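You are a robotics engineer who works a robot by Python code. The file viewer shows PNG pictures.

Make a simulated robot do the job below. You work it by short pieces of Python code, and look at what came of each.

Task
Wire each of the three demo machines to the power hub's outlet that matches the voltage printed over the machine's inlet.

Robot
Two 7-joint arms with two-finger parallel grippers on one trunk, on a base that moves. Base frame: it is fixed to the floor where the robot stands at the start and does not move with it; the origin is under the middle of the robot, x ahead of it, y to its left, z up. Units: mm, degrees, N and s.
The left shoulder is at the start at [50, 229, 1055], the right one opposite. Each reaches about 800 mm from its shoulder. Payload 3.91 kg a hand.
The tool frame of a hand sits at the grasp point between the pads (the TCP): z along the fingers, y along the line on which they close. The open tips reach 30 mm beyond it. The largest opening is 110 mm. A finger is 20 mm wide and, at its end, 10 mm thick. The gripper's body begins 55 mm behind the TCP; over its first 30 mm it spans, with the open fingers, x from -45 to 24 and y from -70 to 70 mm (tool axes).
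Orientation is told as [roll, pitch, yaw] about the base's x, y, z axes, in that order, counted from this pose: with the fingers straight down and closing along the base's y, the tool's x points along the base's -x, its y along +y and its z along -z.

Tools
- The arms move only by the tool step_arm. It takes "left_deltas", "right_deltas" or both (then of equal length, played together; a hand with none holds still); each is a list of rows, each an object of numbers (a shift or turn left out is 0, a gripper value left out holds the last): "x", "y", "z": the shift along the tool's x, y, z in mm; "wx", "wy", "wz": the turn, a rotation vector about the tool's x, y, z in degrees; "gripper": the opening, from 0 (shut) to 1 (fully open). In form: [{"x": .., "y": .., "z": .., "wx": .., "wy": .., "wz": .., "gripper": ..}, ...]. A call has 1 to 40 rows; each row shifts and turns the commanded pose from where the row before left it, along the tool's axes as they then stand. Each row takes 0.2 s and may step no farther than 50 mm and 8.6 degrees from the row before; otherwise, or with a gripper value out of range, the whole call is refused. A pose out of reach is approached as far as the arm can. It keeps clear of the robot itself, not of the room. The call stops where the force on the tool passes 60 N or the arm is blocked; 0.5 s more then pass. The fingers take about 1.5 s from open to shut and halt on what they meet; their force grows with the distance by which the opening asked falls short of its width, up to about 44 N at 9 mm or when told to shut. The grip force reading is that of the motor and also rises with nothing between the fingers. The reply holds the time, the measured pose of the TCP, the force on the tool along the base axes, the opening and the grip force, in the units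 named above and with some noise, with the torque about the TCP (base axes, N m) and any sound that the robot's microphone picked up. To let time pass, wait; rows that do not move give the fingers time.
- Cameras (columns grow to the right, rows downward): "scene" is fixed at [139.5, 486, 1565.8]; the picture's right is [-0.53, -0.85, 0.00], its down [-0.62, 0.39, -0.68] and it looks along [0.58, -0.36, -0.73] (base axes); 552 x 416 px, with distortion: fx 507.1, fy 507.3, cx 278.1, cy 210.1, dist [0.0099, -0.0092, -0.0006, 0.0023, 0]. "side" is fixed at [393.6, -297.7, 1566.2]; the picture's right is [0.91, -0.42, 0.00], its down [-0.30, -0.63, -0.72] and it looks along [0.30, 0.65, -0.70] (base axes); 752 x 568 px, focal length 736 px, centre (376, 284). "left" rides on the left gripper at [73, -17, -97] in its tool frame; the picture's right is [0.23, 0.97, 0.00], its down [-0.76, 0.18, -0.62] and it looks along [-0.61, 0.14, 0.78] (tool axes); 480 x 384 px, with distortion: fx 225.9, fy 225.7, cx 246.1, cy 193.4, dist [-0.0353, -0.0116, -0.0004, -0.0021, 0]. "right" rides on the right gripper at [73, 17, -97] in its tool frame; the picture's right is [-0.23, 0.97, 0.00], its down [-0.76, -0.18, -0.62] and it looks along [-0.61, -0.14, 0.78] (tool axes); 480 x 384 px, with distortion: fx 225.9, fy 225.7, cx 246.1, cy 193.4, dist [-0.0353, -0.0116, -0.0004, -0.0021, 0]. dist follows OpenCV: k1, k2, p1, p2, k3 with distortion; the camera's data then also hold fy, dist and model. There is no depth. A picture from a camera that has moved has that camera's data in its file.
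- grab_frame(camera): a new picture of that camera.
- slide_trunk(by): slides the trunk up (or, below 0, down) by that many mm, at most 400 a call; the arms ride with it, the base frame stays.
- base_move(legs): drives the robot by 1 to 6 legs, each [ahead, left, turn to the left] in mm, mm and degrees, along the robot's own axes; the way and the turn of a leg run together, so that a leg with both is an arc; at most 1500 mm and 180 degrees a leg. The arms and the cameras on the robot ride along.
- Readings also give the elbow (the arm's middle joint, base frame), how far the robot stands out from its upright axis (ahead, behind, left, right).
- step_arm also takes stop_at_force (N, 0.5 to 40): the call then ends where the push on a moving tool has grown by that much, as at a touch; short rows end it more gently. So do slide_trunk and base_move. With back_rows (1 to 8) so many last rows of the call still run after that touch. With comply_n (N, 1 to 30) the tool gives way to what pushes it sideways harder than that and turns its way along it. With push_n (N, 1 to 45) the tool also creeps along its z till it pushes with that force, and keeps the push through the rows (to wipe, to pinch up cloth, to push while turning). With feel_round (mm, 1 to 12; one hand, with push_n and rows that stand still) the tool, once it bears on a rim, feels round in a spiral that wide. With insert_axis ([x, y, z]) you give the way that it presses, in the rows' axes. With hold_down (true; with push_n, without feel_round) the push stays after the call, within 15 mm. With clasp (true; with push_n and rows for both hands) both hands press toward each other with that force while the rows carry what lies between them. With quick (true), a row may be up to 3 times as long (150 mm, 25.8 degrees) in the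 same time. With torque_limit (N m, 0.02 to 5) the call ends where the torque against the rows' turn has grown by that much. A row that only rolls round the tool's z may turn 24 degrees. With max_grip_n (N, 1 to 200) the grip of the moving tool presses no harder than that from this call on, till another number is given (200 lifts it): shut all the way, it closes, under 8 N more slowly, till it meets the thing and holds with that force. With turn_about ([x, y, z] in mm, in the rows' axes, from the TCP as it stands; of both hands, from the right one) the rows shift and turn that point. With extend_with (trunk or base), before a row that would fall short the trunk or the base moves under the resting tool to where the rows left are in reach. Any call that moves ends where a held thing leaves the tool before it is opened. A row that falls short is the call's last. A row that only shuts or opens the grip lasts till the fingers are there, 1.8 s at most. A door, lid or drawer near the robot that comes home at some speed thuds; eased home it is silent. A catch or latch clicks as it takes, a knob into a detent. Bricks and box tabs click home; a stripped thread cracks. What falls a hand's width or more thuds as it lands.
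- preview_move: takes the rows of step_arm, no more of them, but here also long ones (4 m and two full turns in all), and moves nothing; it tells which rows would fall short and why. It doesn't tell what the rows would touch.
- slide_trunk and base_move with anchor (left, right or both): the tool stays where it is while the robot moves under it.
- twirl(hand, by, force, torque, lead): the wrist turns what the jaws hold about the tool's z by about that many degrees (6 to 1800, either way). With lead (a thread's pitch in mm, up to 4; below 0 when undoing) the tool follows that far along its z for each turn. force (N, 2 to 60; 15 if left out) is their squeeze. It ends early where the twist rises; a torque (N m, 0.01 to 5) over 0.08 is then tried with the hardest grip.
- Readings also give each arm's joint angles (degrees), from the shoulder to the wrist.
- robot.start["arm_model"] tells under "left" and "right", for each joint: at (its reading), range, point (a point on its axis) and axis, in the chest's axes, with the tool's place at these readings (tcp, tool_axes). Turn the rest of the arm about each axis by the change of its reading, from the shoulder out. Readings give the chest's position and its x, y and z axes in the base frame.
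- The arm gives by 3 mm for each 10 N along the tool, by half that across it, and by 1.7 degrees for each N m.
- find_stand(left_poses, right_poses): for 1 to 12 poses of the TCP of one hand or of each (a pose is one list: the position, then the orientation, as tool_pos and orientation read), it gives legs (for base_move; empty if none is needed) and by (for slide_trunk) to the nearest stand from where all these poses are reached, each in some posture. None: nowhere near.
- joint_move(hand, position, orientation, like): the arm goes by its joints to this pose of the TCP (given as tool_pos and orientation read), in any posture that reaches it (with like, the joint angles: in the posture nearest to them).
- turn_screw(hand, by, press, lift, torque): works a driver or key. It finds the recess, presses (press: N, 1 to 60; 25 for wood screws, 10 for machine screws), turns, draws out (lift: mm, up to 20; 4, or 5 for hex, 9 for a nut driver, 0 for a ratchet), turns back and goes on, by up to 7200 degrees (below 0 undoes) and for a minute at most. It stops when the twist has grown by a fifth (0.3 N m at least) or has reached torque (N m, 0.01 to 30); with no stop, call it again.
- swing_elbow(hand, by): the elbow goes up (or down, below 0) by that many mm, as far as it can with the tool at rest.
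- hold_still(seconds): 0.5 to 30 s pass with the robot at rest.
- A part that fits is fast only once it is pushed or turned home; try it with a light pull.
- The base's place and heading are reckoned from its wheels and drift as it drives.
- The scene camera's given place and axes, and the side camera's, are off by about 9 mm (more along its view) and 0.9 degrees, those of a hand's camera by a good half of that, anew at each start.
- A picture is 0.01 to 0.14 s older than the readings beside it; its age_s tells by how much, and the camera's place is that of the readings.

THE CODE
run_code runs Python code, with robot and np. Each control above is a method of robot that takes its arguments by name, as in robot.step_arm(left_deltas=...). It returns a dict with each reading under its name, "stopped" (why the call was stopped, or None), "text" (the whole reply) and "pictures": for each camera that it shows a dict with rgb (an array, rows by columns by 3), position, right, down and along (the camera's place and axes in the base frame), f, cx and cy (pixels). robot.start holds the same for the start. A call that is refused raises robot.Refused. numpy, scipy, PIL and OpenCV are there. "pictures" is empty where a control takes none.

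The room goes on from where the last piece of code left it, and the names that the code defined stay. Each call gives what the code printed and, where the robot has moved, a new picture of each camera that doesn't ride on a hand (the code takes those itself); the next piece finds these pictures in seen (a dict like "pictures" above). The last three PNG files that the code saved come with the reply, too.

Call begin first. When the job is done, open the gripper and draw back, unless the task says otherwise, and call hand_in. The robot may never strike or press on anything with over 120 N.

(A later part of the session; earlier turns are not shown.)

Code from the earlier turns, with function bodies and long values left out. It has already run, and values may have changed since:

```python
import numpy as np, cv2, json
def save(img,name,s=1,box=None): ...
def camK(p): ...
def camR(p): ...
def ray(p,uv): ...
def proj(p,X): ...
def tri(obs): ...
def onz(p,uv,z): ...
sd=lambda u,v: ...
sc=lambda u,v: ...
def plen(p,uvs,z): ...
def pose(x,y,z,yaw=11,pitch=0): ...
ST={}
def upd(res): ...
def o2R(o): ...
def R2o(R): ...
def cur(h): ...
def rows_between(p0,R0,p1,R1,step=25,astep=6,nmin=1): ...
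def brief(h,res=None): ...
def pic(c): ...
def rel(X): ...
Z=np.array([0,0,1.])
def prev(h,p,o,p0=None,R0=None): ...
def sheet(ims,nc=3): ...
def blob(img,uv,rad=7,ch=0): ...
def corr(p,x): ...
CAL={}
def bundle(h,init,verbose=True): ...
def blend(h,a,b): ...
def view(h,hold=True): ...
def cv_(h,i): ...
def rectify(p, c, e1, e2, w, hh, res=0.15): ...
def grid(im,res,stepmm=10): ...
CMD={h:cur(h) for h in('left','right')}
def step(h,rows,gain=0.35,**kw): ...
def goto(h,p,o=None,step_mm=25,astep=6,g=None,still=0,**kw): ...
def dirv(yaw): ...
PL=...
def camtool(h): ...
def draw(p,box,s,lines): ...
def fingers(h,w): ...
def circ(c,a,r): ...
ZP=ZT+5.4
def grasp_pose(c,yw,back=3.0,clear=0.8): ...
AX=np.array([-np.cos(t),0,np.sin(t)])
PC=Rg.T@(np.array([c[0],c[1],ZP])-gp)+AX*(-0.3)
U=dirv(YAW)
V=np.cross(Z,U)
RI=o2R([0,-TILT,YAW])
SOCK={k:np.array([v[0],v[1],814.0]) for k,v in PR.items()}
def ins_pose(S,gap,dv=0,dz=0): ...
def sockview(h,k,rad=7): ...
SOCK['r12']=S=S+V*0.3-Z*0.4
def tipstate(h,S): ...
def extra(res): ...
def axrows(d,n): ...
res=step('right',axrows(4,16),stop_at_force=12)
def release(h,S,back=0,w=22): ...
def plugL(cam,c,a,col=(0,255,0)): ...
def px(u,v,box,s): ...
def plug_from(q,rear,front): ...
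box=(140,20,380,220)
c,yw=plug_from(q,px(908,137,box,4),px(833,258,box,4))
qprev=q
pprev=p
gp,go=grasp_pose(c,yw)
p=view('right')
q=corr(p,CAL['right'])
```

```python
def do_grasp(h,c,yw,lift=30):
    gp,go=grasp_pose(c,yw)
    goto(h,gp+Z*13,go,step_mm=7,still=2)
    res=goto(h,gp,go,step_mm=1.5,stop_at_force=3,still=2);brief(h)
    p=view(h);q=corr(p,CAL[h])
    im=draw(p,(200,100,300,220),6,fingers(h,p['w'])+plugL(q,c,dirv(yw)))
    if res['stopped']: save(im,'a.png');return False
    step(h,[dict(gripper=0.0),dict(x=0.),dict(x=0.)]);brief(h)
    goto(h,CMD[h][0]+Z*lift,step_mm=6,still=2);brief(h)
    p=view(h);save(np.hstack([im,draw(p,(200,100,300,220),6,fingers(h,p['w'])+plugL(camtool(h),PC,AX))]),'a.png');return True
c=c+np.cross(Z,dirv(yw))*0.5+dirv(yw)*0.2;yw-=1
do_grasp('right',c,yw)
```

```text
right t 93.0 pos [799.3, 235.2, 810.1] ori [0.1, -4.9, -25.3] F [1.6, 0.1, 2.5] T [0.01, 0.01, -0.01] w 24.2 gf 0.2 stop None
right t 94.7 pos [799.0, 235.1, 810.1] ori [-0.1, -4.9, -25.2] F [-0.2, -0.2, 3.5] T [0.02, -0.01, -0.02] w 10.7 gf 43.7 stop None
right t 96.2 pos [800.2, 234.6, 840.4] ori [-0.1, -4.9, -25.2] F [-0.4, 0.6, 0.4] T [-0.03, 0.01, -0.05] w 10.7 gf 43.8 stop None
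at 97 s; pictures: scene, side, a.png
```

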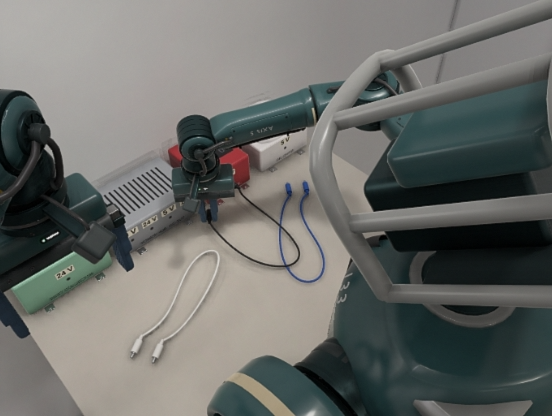

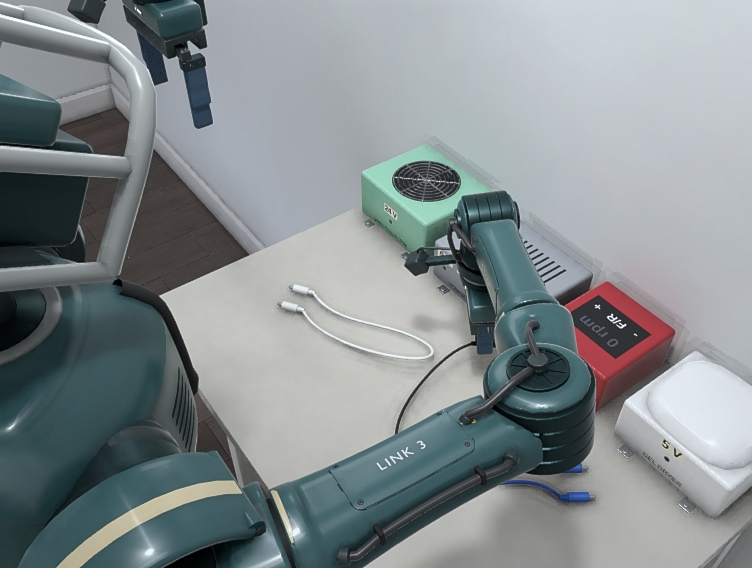

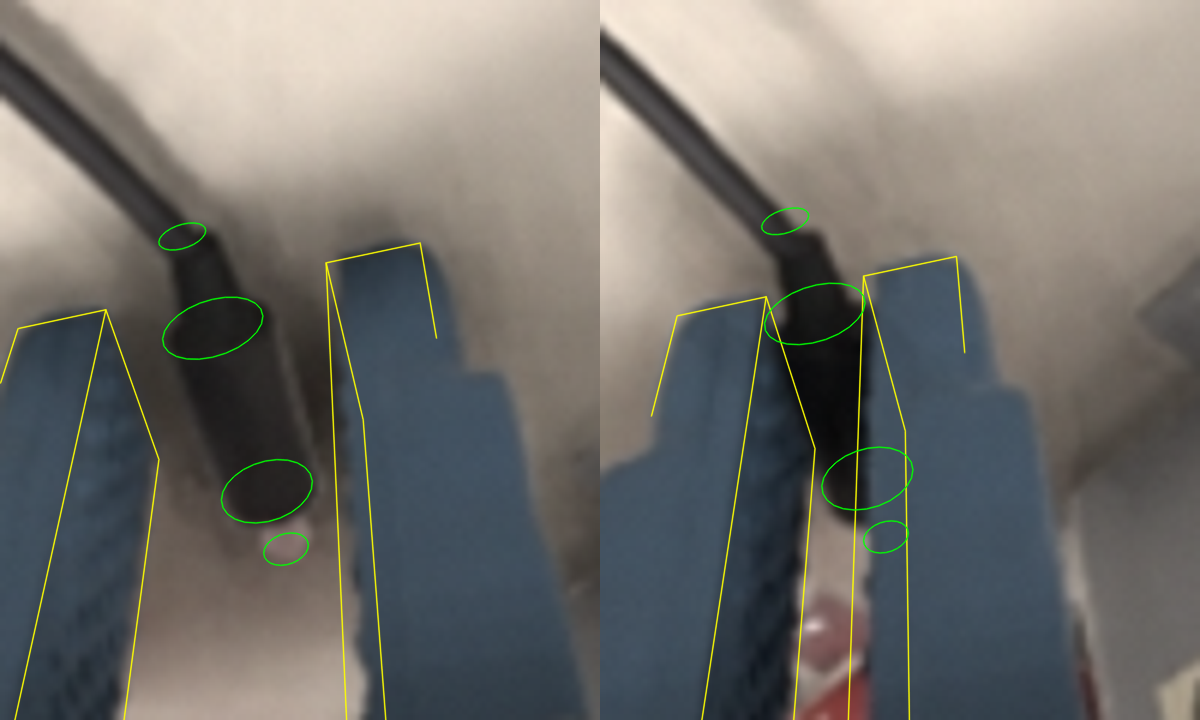

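```python
TIP=PC+AX*22.8+np.array([0,0,-0.5])
S=SOCK['h12']
goto('right',ins_pose(S,24,-30),RI,step_mm=10,astep=4)
goto('right',ins_pose(S,10,-32),RI,step_mm=6,still=2);brief('right')
p,q,c_,X1=sockview('right','h12')
im1=draw(p,(220,100,400,230),5,[(q,circ(S,U,3),(0,255,0)),(q,circ(SOCK['h5'],U,3),(0,255,0))])
goto('right',ins_pose(S,10,0),RI,step_mm=8,still=2);brief('right')
p,q,c_,X2=sockview('right','h5')
im2=draw(p,(220,100,400,230),5,[(q,circ(S,U,3),(0,255,0)),(q,circ(SOCK['h5'],U,3),(0,255,0))])
save(np.vstack([im1,im2]),'a.png');tipstate('right',S)
```

```text
right t 100.0 pos [819.3, 216.7, 839.5] ori [0.0, -5.0, 10.3] F [-0.4, -0.4, -0.2] T [0.0, 0.03, -0.02] w 10.7 gf 44.6 stop None
socket pred [295.43 195.12] seen [293.93 193.85] 71 dV,dZ -0.8525341349190175 -1.5686385335030764
right t 102.0 pos [815.4, 251.0, 838.7] ori [0.0, -5.0, 10.3] F [-0.4, 0.0, -0.1] T [-0.01, -0.02, -0.04] w 10.7 gf 44.1 stop None
socket pred [310.45 191.9 ] seen [310.7  190.33] 75 dV,dZ 0.5013753498623178 -1.5349344931531732
  tip u,v,z [-8.8  1.  -1. ] F u,v,z [-0.1  0.4  0. ] T [-0.02, -0.02, -0.03] w 10.7
at 103 s; pictures: scene, side, a.png
```

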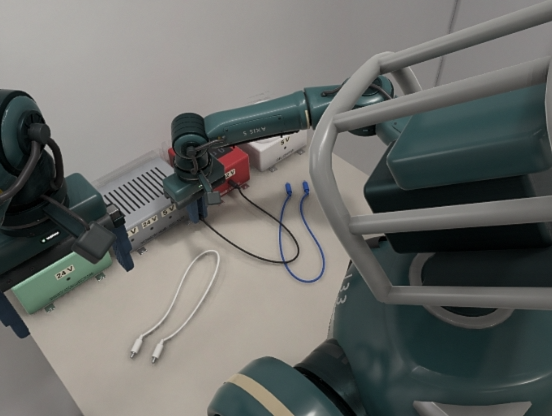

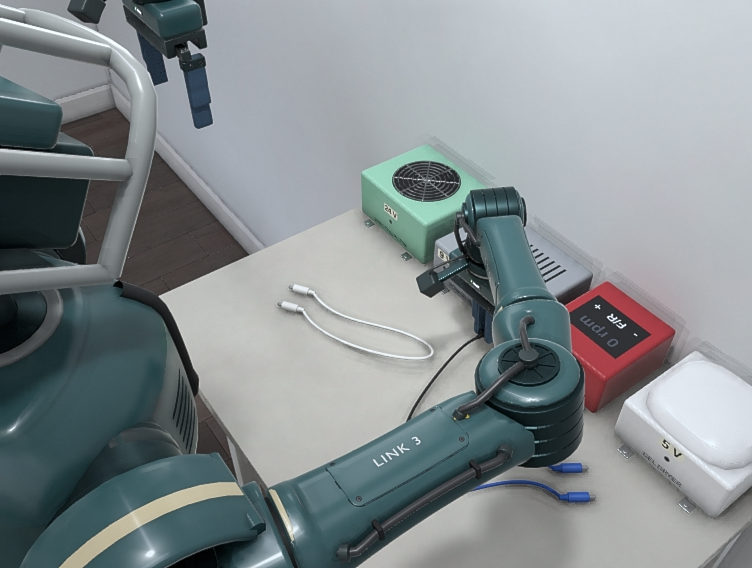

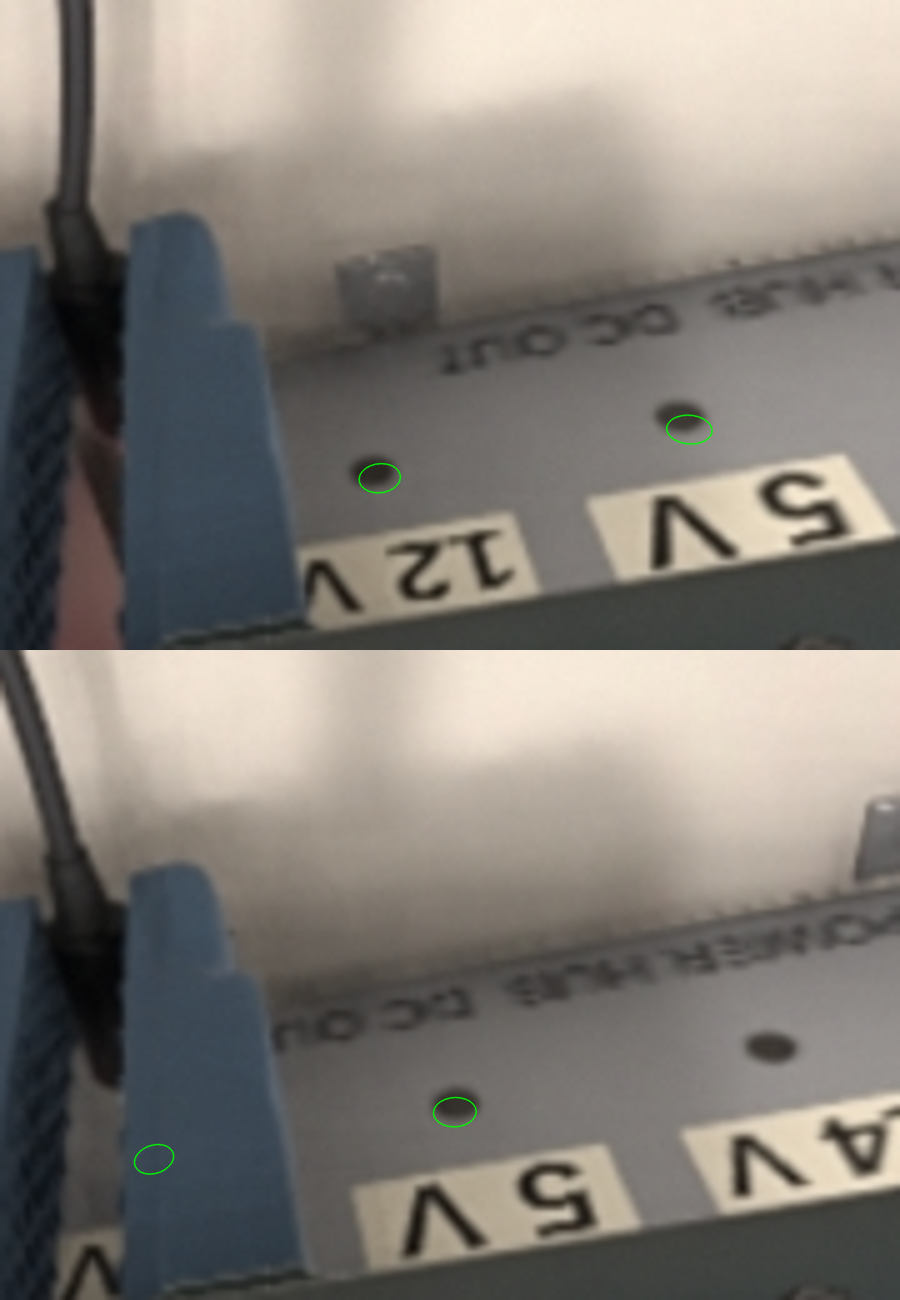

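```python
def insert(h,S):
    goto(h,ins_pose(S,4),RI,step_mm=2,still=2);tipstate(h,S)
    res=goto(h,ins_pose(S,-5),RI,step_mm=0.5,stop_at_force=4);tipstate(h,S);print(extra(res))
    res=step(h,[dict(x=0.)]*5,push_n=15,feel_round=3,insert_axis=[float(a) for a in AX])
    print(extra(res));tipstate(h,S)
    p=view(h);tipstate(h,S);save(draw(p,(170,100,350,230),5,[]),'a.png')
S=SOCK['h12']+V*0.0-Z*0.5
insert('right',S)
```

```text
tip u,v,z [-5.4 -0.5 -0.1] F u,v,z [-0.1 -0.5  0.1] T [0.01, 0.0, 0.03] w 10.7
STOPPED stopped in row 18 (right hand): the force on the tool changed by as much as was asked; the commanded pose now lies on the row's line, as far along as the tool got
  tip u,v,z [ 3.   1.4 -1. ] F u,v,z [-0.   0.3 -0.3] T [0.0, 0.02, 0.01] w 10.7
["stopped in row 18 (right hand): the force on the tool changed by as much as was asked; the commanded pose now lies on the row's line, as far along as the tool got"]
['the right tool went since the first touch: [6.8, 1.6, 1.2]', 'heard: snap', 'stopped in row 5 (right hand): it sank and bears again, or is held from two sides; the commanded pose is now the measured one']
  tip u,v,z [ 8.8 -1.6  1.7] F u,v,z [-4.7 -1.6  1.2] T [-0.04, 0.01, -0.03] w 10.7
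  tip u,v,z [ 8.8 -1.6  1.7] F u,v,z [-4.4 -0.8  1.5] T [-0.06, 0.02, -0.03] w 10.7
at 112 s; pictures: scene, side, a.png
```

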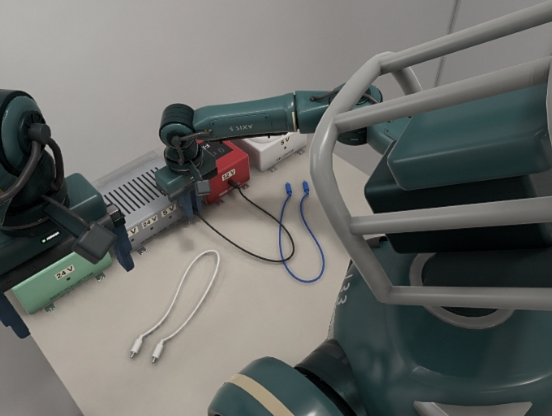

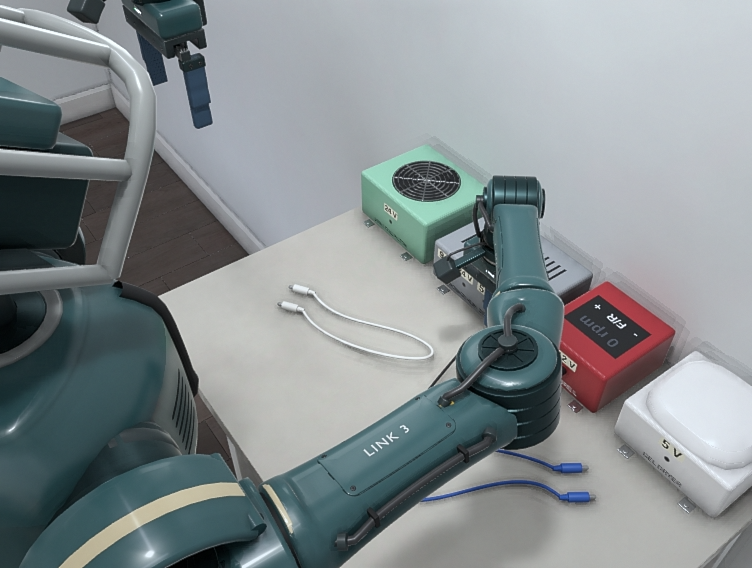

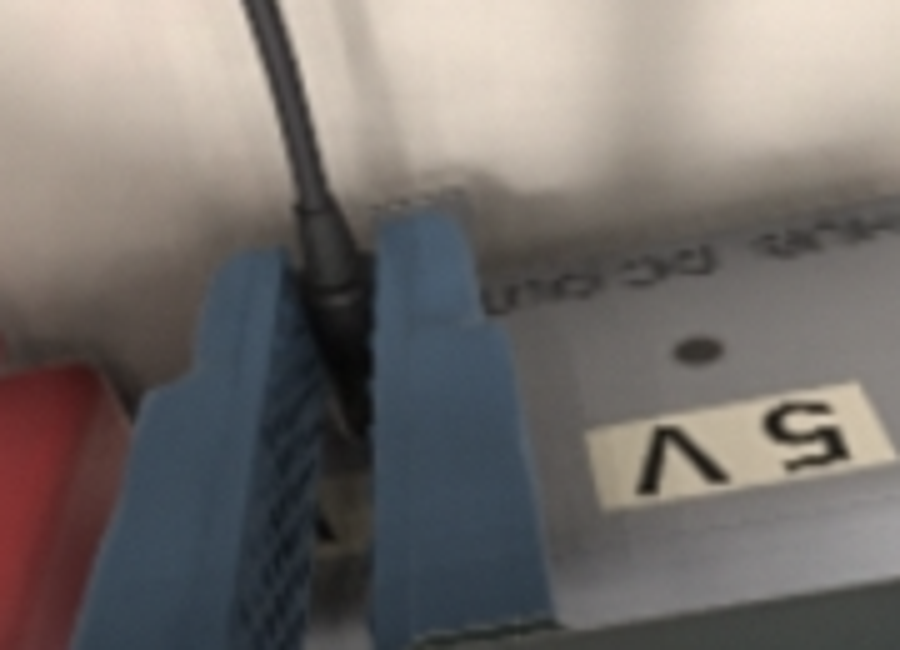

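```python
def tug(h,S):
    f=-np.dot(ST[h+'_wrist_force'],U)
    res=step(h,axrows(-(0.45*max(f,0)+1.2),8)+[dict(x=0.)]*3);print('pull',extra(res));tipstate(h,S)
    res=step(h,axrows(4,8)+[dict(x=0.)]*3);print('push',extra(res));tipstate(h,S)
    f=-np.dot(ST[h+'_wrist_force'],U)
    return max(0,0.45*(f-1.5))
b=tug('right',S)
release('right',S,b)
goto('right',CMD['right'][0]+Z*8-U*10,step_mm=8,still=2,g=50/110)
p=view('right');q=corr(p,CAL['right'])
save(draw(p,(140,60,380,220),4,plugL(q,S-U*11,U)),'a.png')
goto('right',[770,90,930],[0,-2,0],still=2)
p=view('right');save(p['rgb'][:260],'b.png',2.5)
```

```text
pull []
  tip u,v,z [ 8.7 -1.5  1.8] F u,v,z [ 6.3 -0.4  1.7] T [0.03, -0.21, 0.01] w 10.7
push []
  tip u,v,z [ 8.7 -1.6  1.7] F u,v,z [-3.3 -2.   1.5] T [-0.05, 0.02, -0.05] w 10.7
  tip u,v,z [ 8.6 -1.5  1.7] F u,v,z [-2.4 -2.4  2.4] T [-0.09, -0.05, -0.08] w 10.7
[]
  tip u,v,z [ 8.5 -1.5  1.7] F u,v,z [-0.7 -0.4 -0.5] T [-0.01, 0.0, 0.0] w 22.4
[]
at 124 s; pictures: scene, side, a.png, b.png
```

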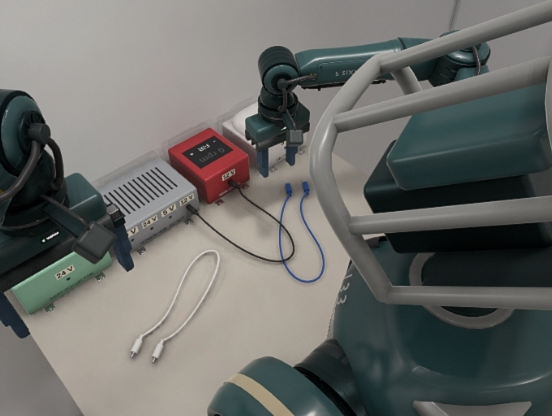

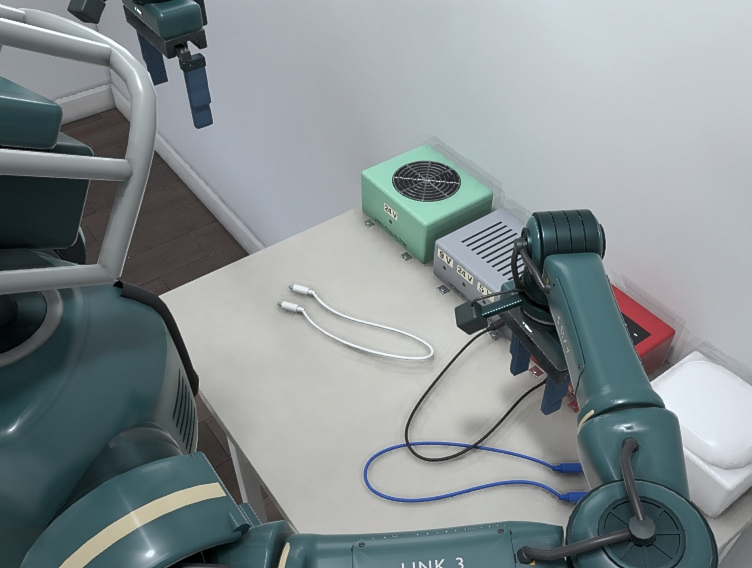

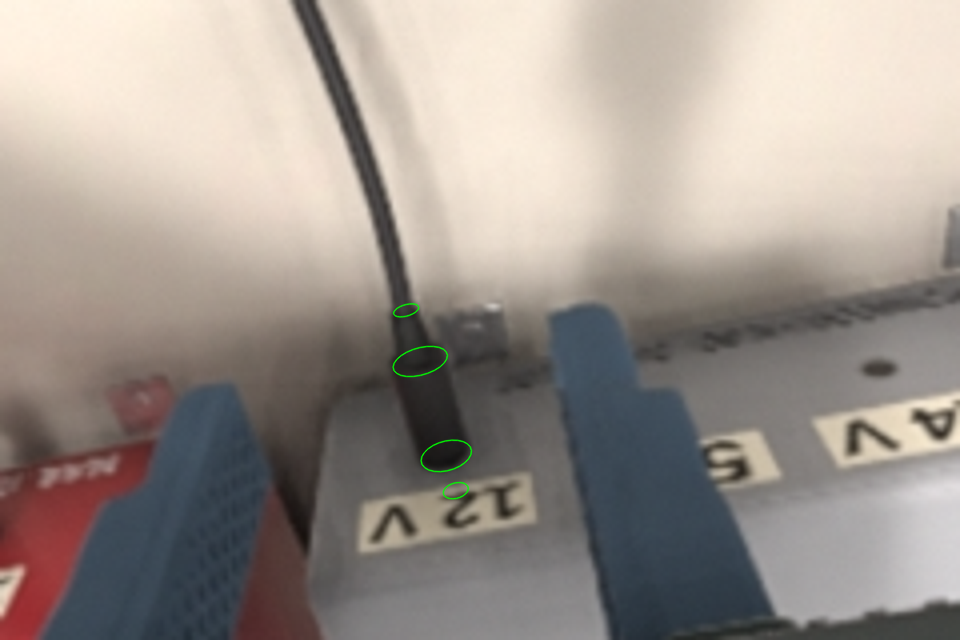

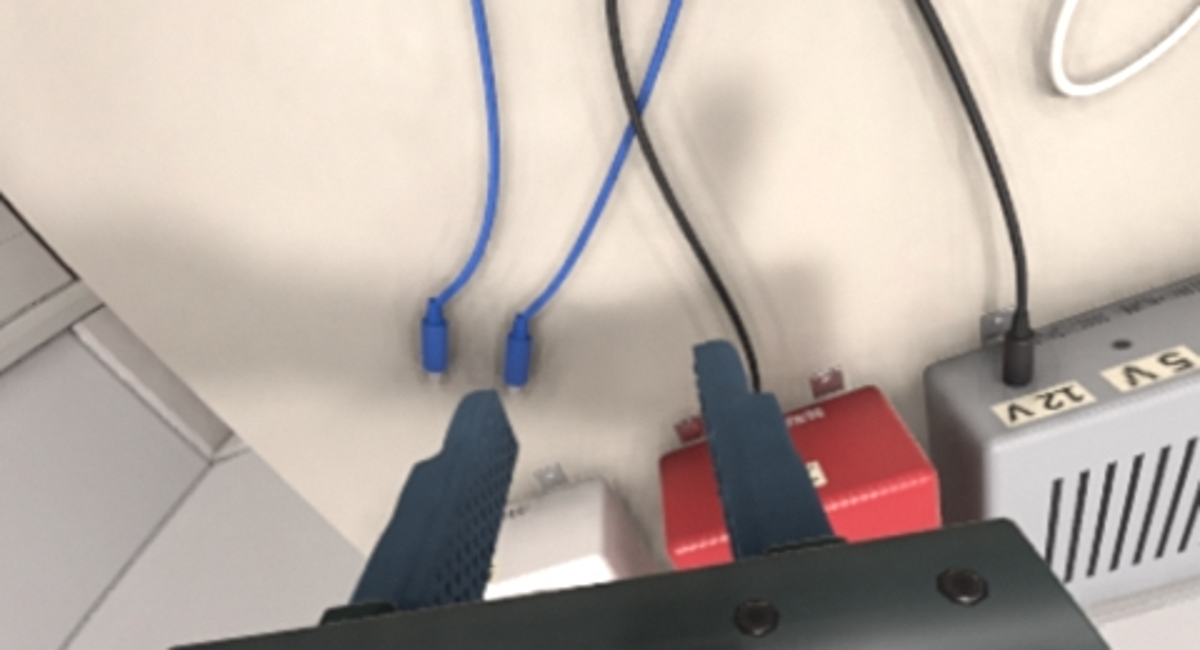

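```python
pprev=p;qprev=corr(p,CAL['right'])
c,yw=PL['bluB'];c=c-dirv(yw)*0.0;c[2]=ZP
gp,go=grasp_pose(c,yw)
goto('right',gp+Z*60,go,g=24/110,step_mm=20)
goto('right',gp+Z*26,go,still=2,step_mm=12);brief('right')
p=view('right');q=corr(p,CAL['right'])
cA,yA=PL['bluA']
save(draw(p,(170,50,350,210),6,plugL(q,c,dirv(yw))+plugL(q,cA,dirv(yA))+fingers('right',p['w'])),'a.png')
```

```text
right t 127.3 pos [789.5, 6.2, 835.6] ori [0.0, -5.0, -23.2] F [0.1, 0.2, 0.1] T [-0.02, 0.01, -0.01] w 23.5 gf 0.0 stop None
at 128 s; pictures: scene, side, a.png
```

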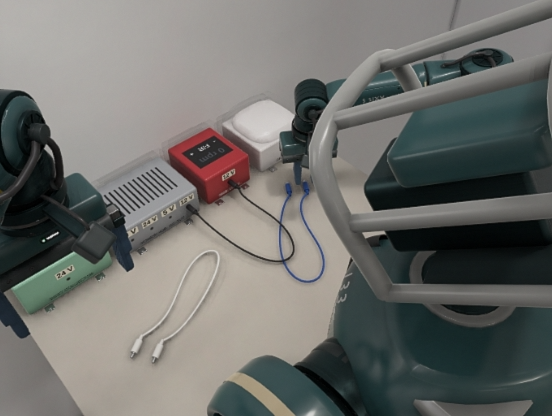

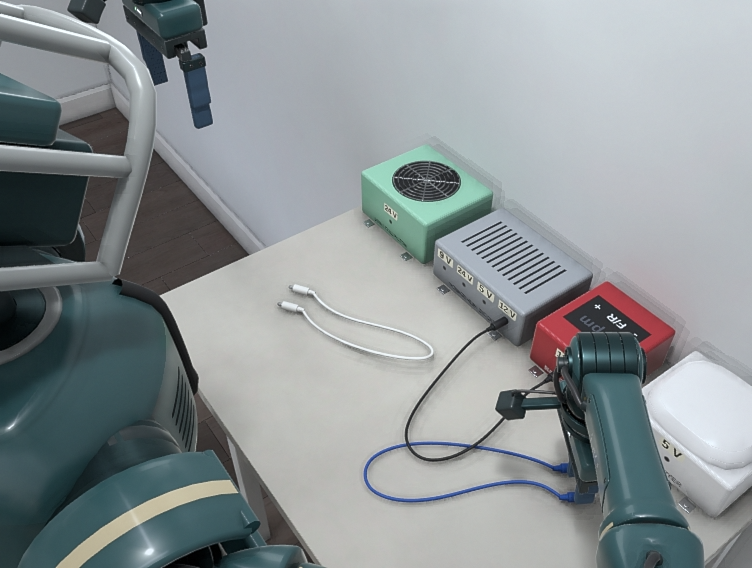

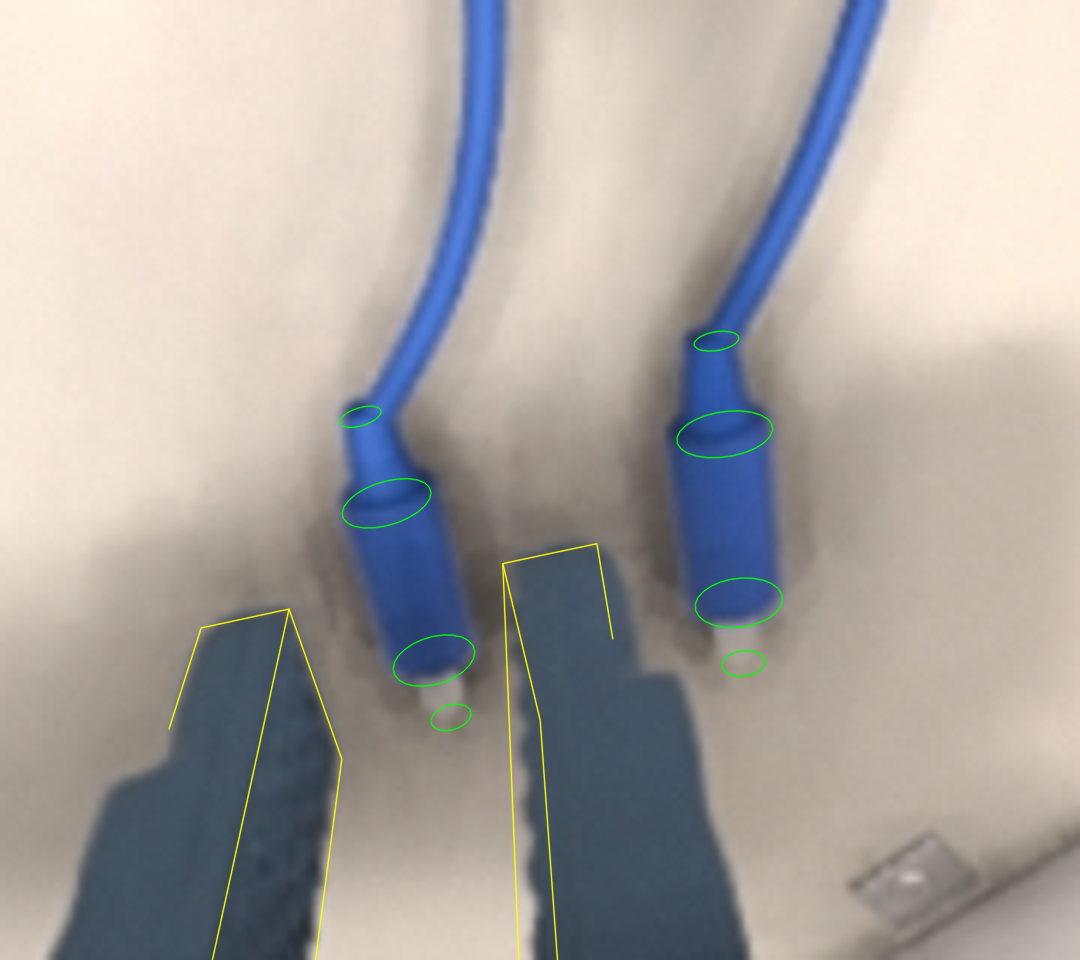

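```python
c=c-dirv(yw)*0.5
do_grasp('right',c,yw-0.5)
```

```text
right t 131.0 pos [789.2, 5.7, 809.9] ori [0.0, -5.0, -24.1] F [-0.2, 0.1, 0.3] T [0.01, -0.02, -0.01] w 23.5 gf 0.1 stop None
right t 132.7 pos [789.2, 5.6, 810.0] ori [0.0, -5.0, -24.1] F [0.2, 0.0, 0.4] T [0.01, 0.03, -0.02] w 10.1 gf 43.6 stop None
right t 134.2 pos [788.0, 5.3, 840.9] ori [0.0, -5.0, -24.1] F [-0.3, 0.6, 0.0] T [0.01, 0.04, -0.03] w 10.1 gf 43.7 stop None
at 135 s; pictures: scene, side, a.png
```

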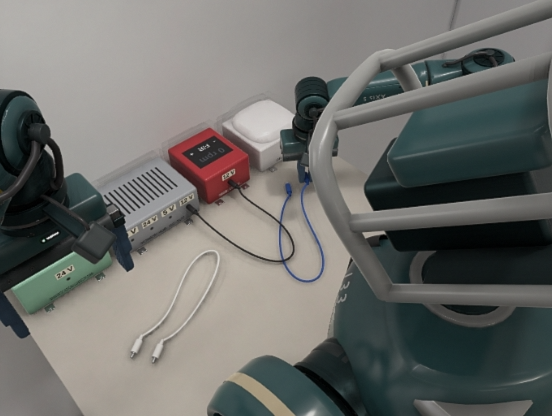

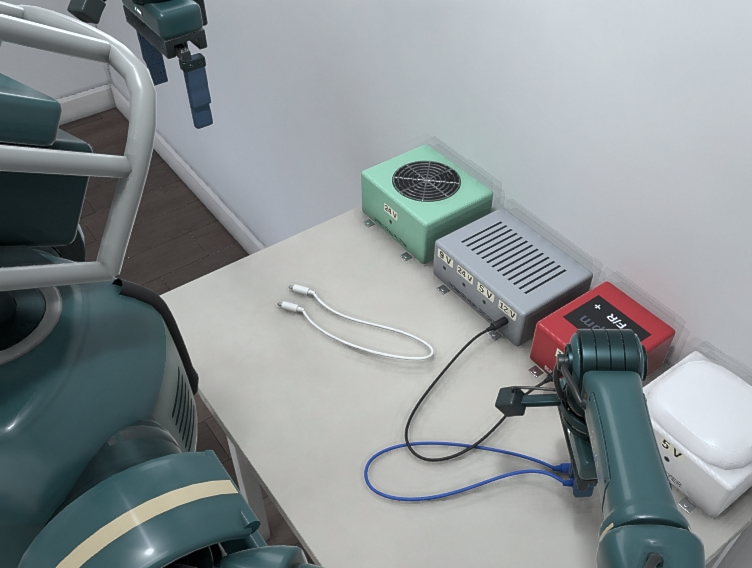

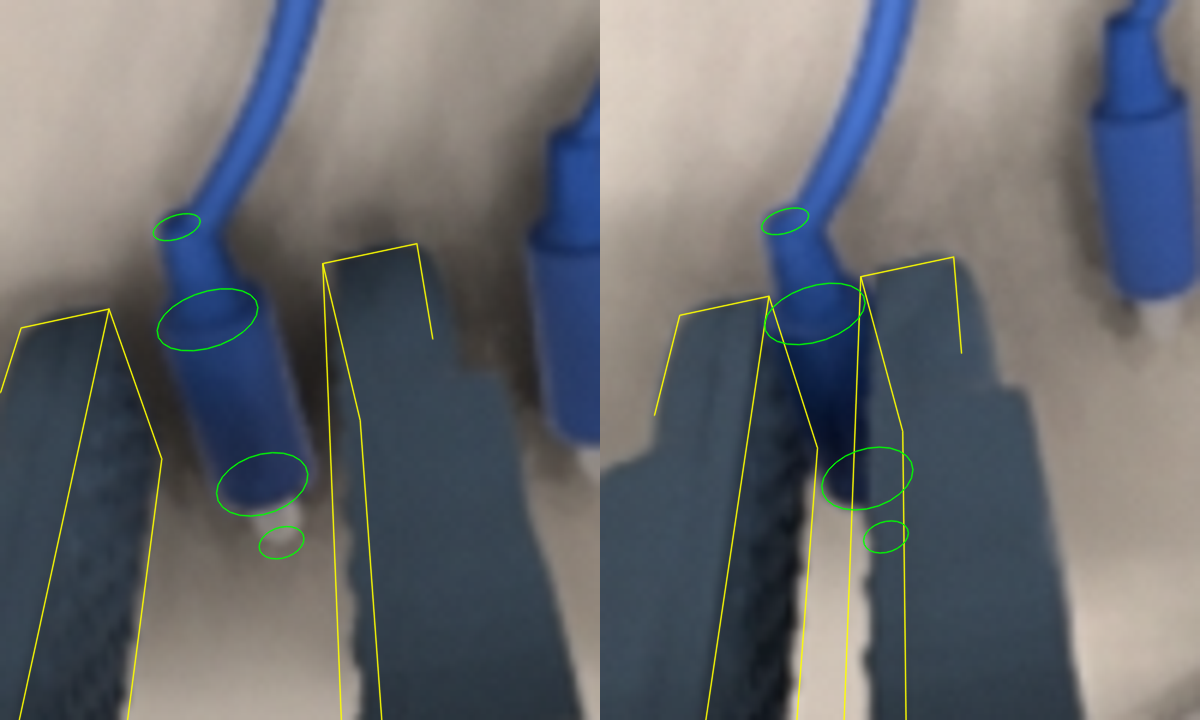

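```python
TIP=PC+AX*20.7+np.array([0,0,-0.2])
S=SOCK['w5']
goto('right',ins_pose(S,40,-28,4),RI,step_mm=10,astep=4)
goto('right',ins_pose(S,11,-32),RI,step_mm=6,still=2);brief('right')
p,q,c_,X1=sockview('right','w5')
im1=draw(p,(200,100,380,230),5,[(q,circ(S,U,3),(0,255,0))])
goto('right',ins_pose(S,11,10),RI,step_mm=8,still=2);brief('right')
p,q,c_,X2=sockview('right','w5')
im2=draw(p,(200,100,380,230),5,[(q,circ(S,U,3),(0,255,0))])
save(np.vstack([im1,im2]),'a.png');tipstate('right',S)
```

```text
right t 138.6 pos [870.3, -51.3, 839.9] ori [-0.1, -5.1, 10.7] F [0.9, 0.1, 0.0] T [0.0, -0.02, 0.02] w 10.1 gf 44.5 stop None
socket pred [293.21 193.43] seen [293.71 191.32] 78 dV,dZ 0.688159831234881 -2.0901760733065657
right t 140.8 pos [862.4, -10.0, 839.0] ori [-0.2, -5.1, 10.7] F [0.3, 0.0, -0.3] T [0.0, -0.01, -0.01] w 10.1 gf 43.9 stop None
socket pred [238.07 203.17] seen [235.2  200.99] 107 dV,dZ -2.3013241501733437 -2.843270630250231
  tip u,v,z [-12.2  10.2  -0.9] F u,v,z [ 0.   0.6 -0.4] T [-0.03, -0.01, 0.02] w 10.1
at 141 s; pictures: scene, side, a.png
```

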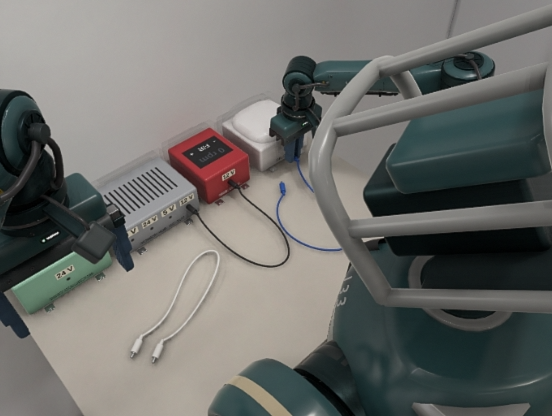

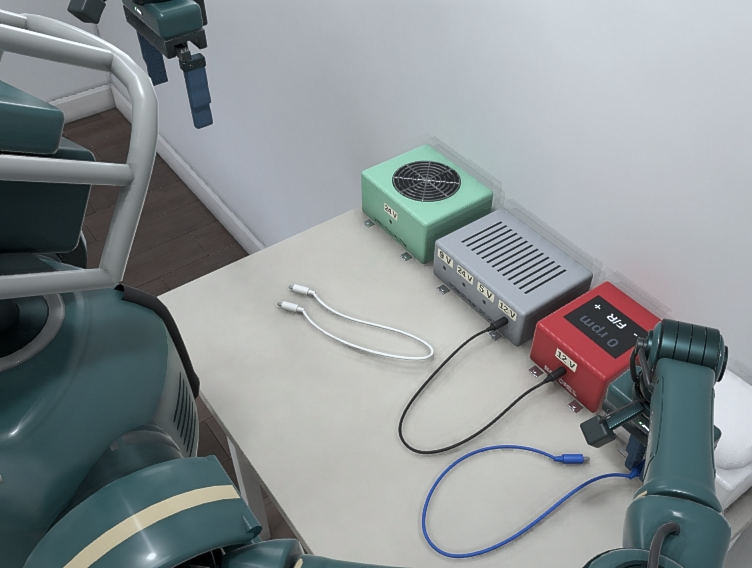

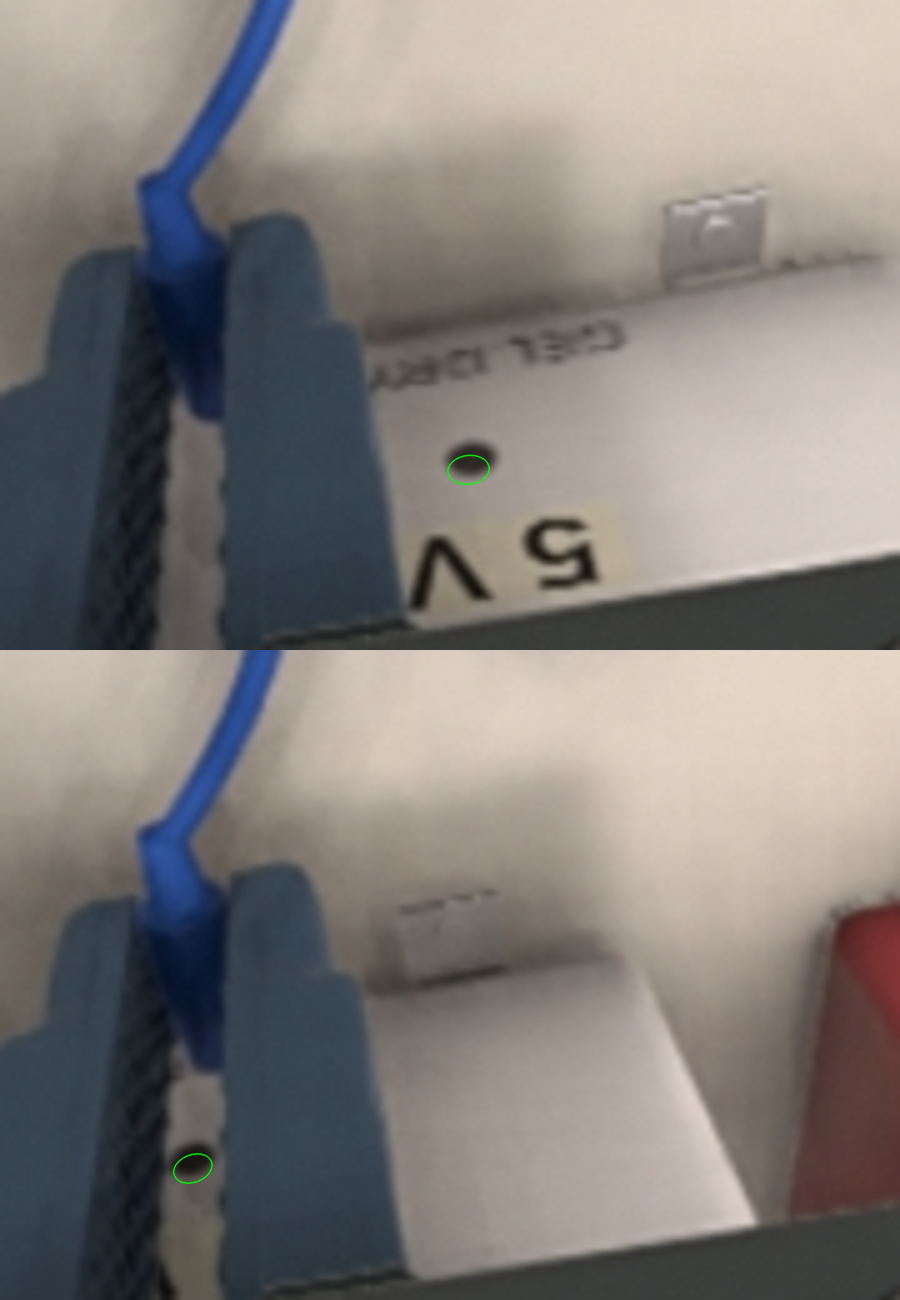

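```python
S=SOCK['w5']+V*0.2-Z*0.7
goto('right',ins_pose(S,8),RI,step_mm=5,still=1)
insert('right',S)
```

```text
tip u,v,z [-3.1  1.4 -0.2] F u,v,z [0.8 0.6 0.1] T [-0.04, 0.01, 0.04] w 10.1
STOPPED stopped in row 9 (right hand): the force on the tool changed by as much as was asked; the commanded pose now lies on the row's line, as far along as the tool got
  tip u,v,z [0.7 0.6 1.7] F u,v,z [ 0.3 -0.5 -0.2] T [-0.01, 0.02, 0.0] w 10.1
["stopped in row 9 (right hand): the force on the tool changed by as much as was asked; the commanded pose now lies on the row's line, as far along as the tool got"]
['the right tool went since the first touch: [7.5, 1.2, 0.8]', 'heard: snap', 'stopped in row 5 (right hand): it sank and bears again, or is held from two sides; the commanded pose is now the measured one']
  tip u,v,z [ 7.  -0.1  1.5] F u,v,z [-2.3 -1.9  1.8] T [0.01, -0.02, -0.03] w 10.1
  tip u,v,z [ 7.  -0.1  1.5] F u,v,z [-1.4 -0.5  1.2] T [-0.04, -0.05, -0.03] w 10.1
at 149 s; pictures: scene, side, a.png
```

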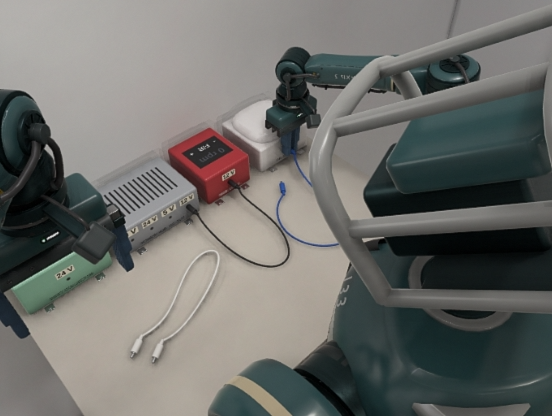

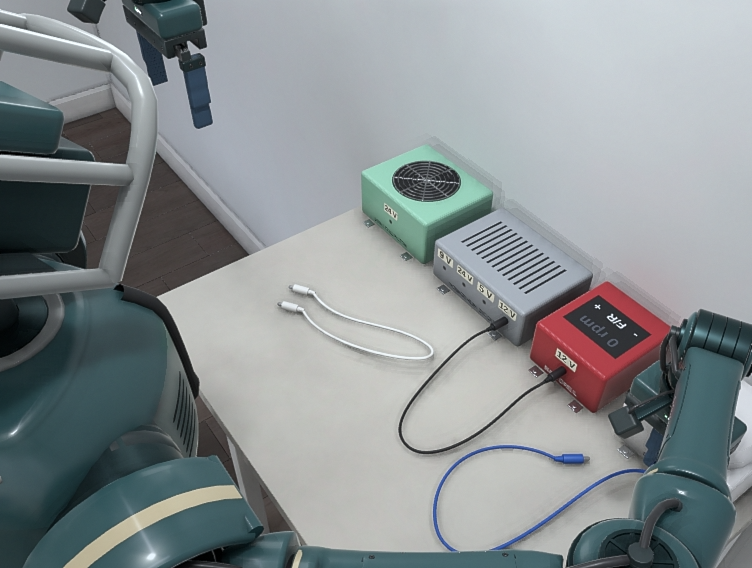

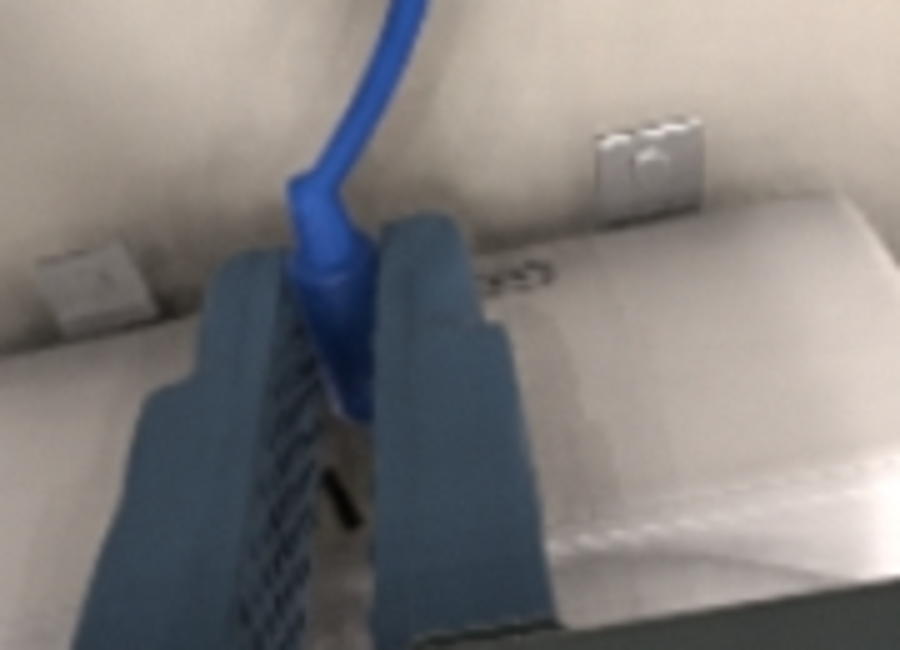

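```python
b=tug('right',S)
release('right',S,b)
goto('right',CMD['right'][0]+Z*8-U*10,step_mm=8,still=2,g=50/110)
p=view('right');q=corr(p,CAL['right'])
save(draw(p,(140,0,400,220),4,plugL(q,S-U*13,U)),'a.png');pprev=p;qprev=q
Sd=pic('side');print([onz(Sd,uv,780.3)+[0,-4.8,0] for uv in[(563,459),(584,459)]])
```

```text
pull []
  tip u,v,z [ 7.  -0.1  1.4] F u,v,z [1.9 1.3 0.9] T [0.05, -0.07, 0.03] w 10.1
push []
  tip u,v,z [ 6.9 -0.1  1.3] F u,v,z [-7.7 -0.8  3.1] T [0.01, 0.11, -0.01] w 10.1
  tip u,v,z [ 6.9 -0.1  1.3] F u,v,z [-0.1 -0.5  1.6] T [-0.02, -0.03, 0.04] w 10.1
[]
  tip u,v,z [ 7.6 -0.6 -1.8] F u,v,z [ 0.4  0.5 -0.6] T [-0.01, -0.04, 0.01] w 21.6
[]
[array([812.33,  51.66, 780.3 ]), array([835.72,  40.76, 780.3 ])]
at 159 s; pictures: scene, side, a.png
```

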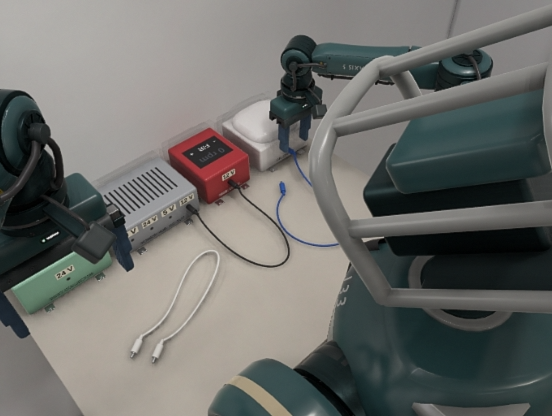

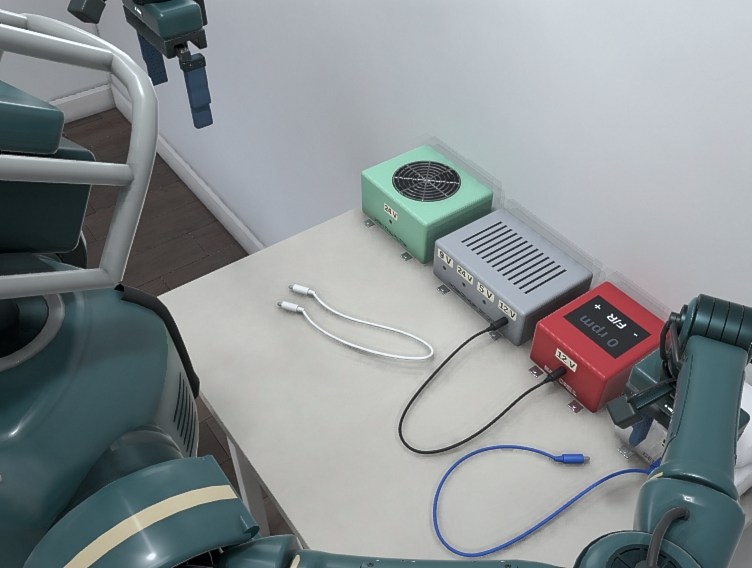

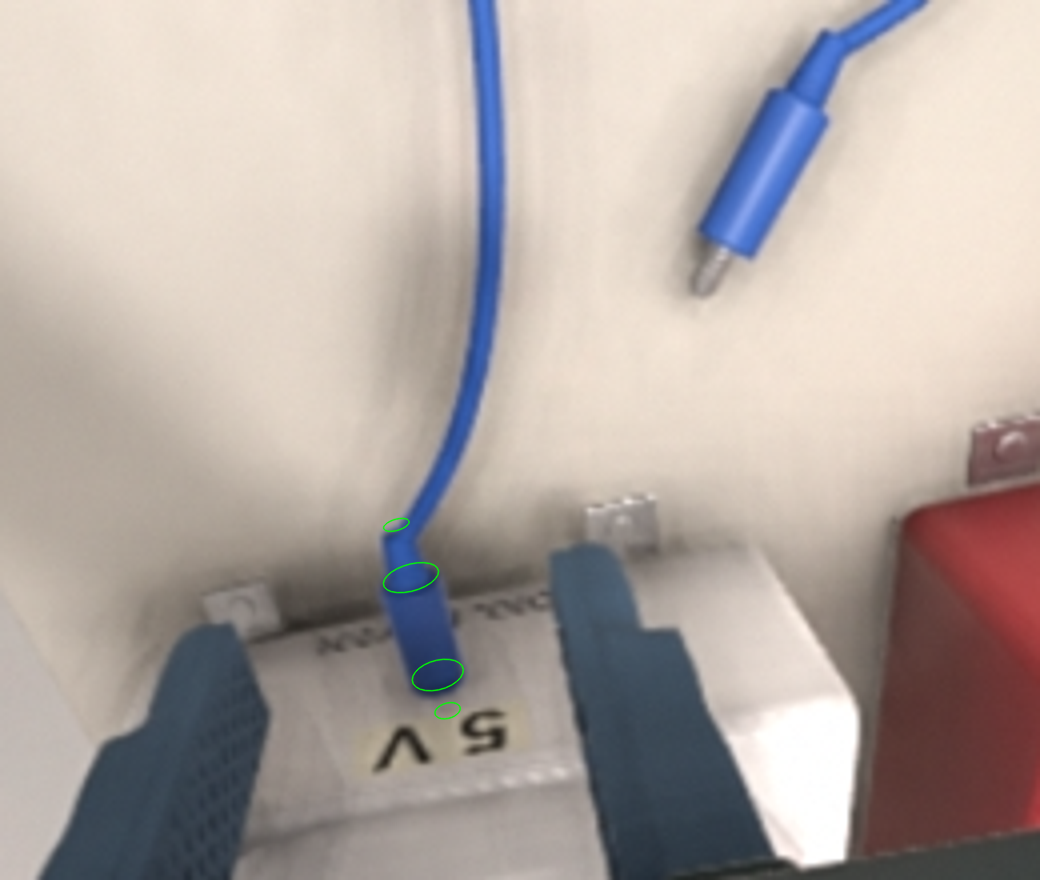

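```python
box=(140,0,400,220)
c,yw=plug_from(q,px(798,103,box,4),px(725,245,box,4))
gp,go=grasp_pose(c,yw);print(gp,(c-SOCK['w5'])@U)
goto('right',gp+Z*62,go,g=24/110,step_mm=15)
goto('right',gp+Z*26,go,still=2,step_mm=12);brief('right')
p=view('right');q=corr(p,CAL['right'])
save(np.hstack([draw(p,(170,50,330,210),5,plugL(q,c,dirv(yw))+fingers('right',p['w'])),draw(pprev,(280,0,380,160),5,plugL(qprev,c,dirv(yw)))]),'a.png')
```

```text
len 23.365057410534963 c [817.43  46.76 784.8 ] yaw -23.433873116917336
[813.03  48.67 810.96] -71.31925749216911
right t 162.0 pos [814.4, 47.9, 837.5] ori [-0.2, -4.8, -23.3] F [-0.3, -0.6, -0.7] T [0.01, -0.02, 0.02] w 23.3 gf 0.0 stop None
at 163 s; pictures: scene, side, a.png
```

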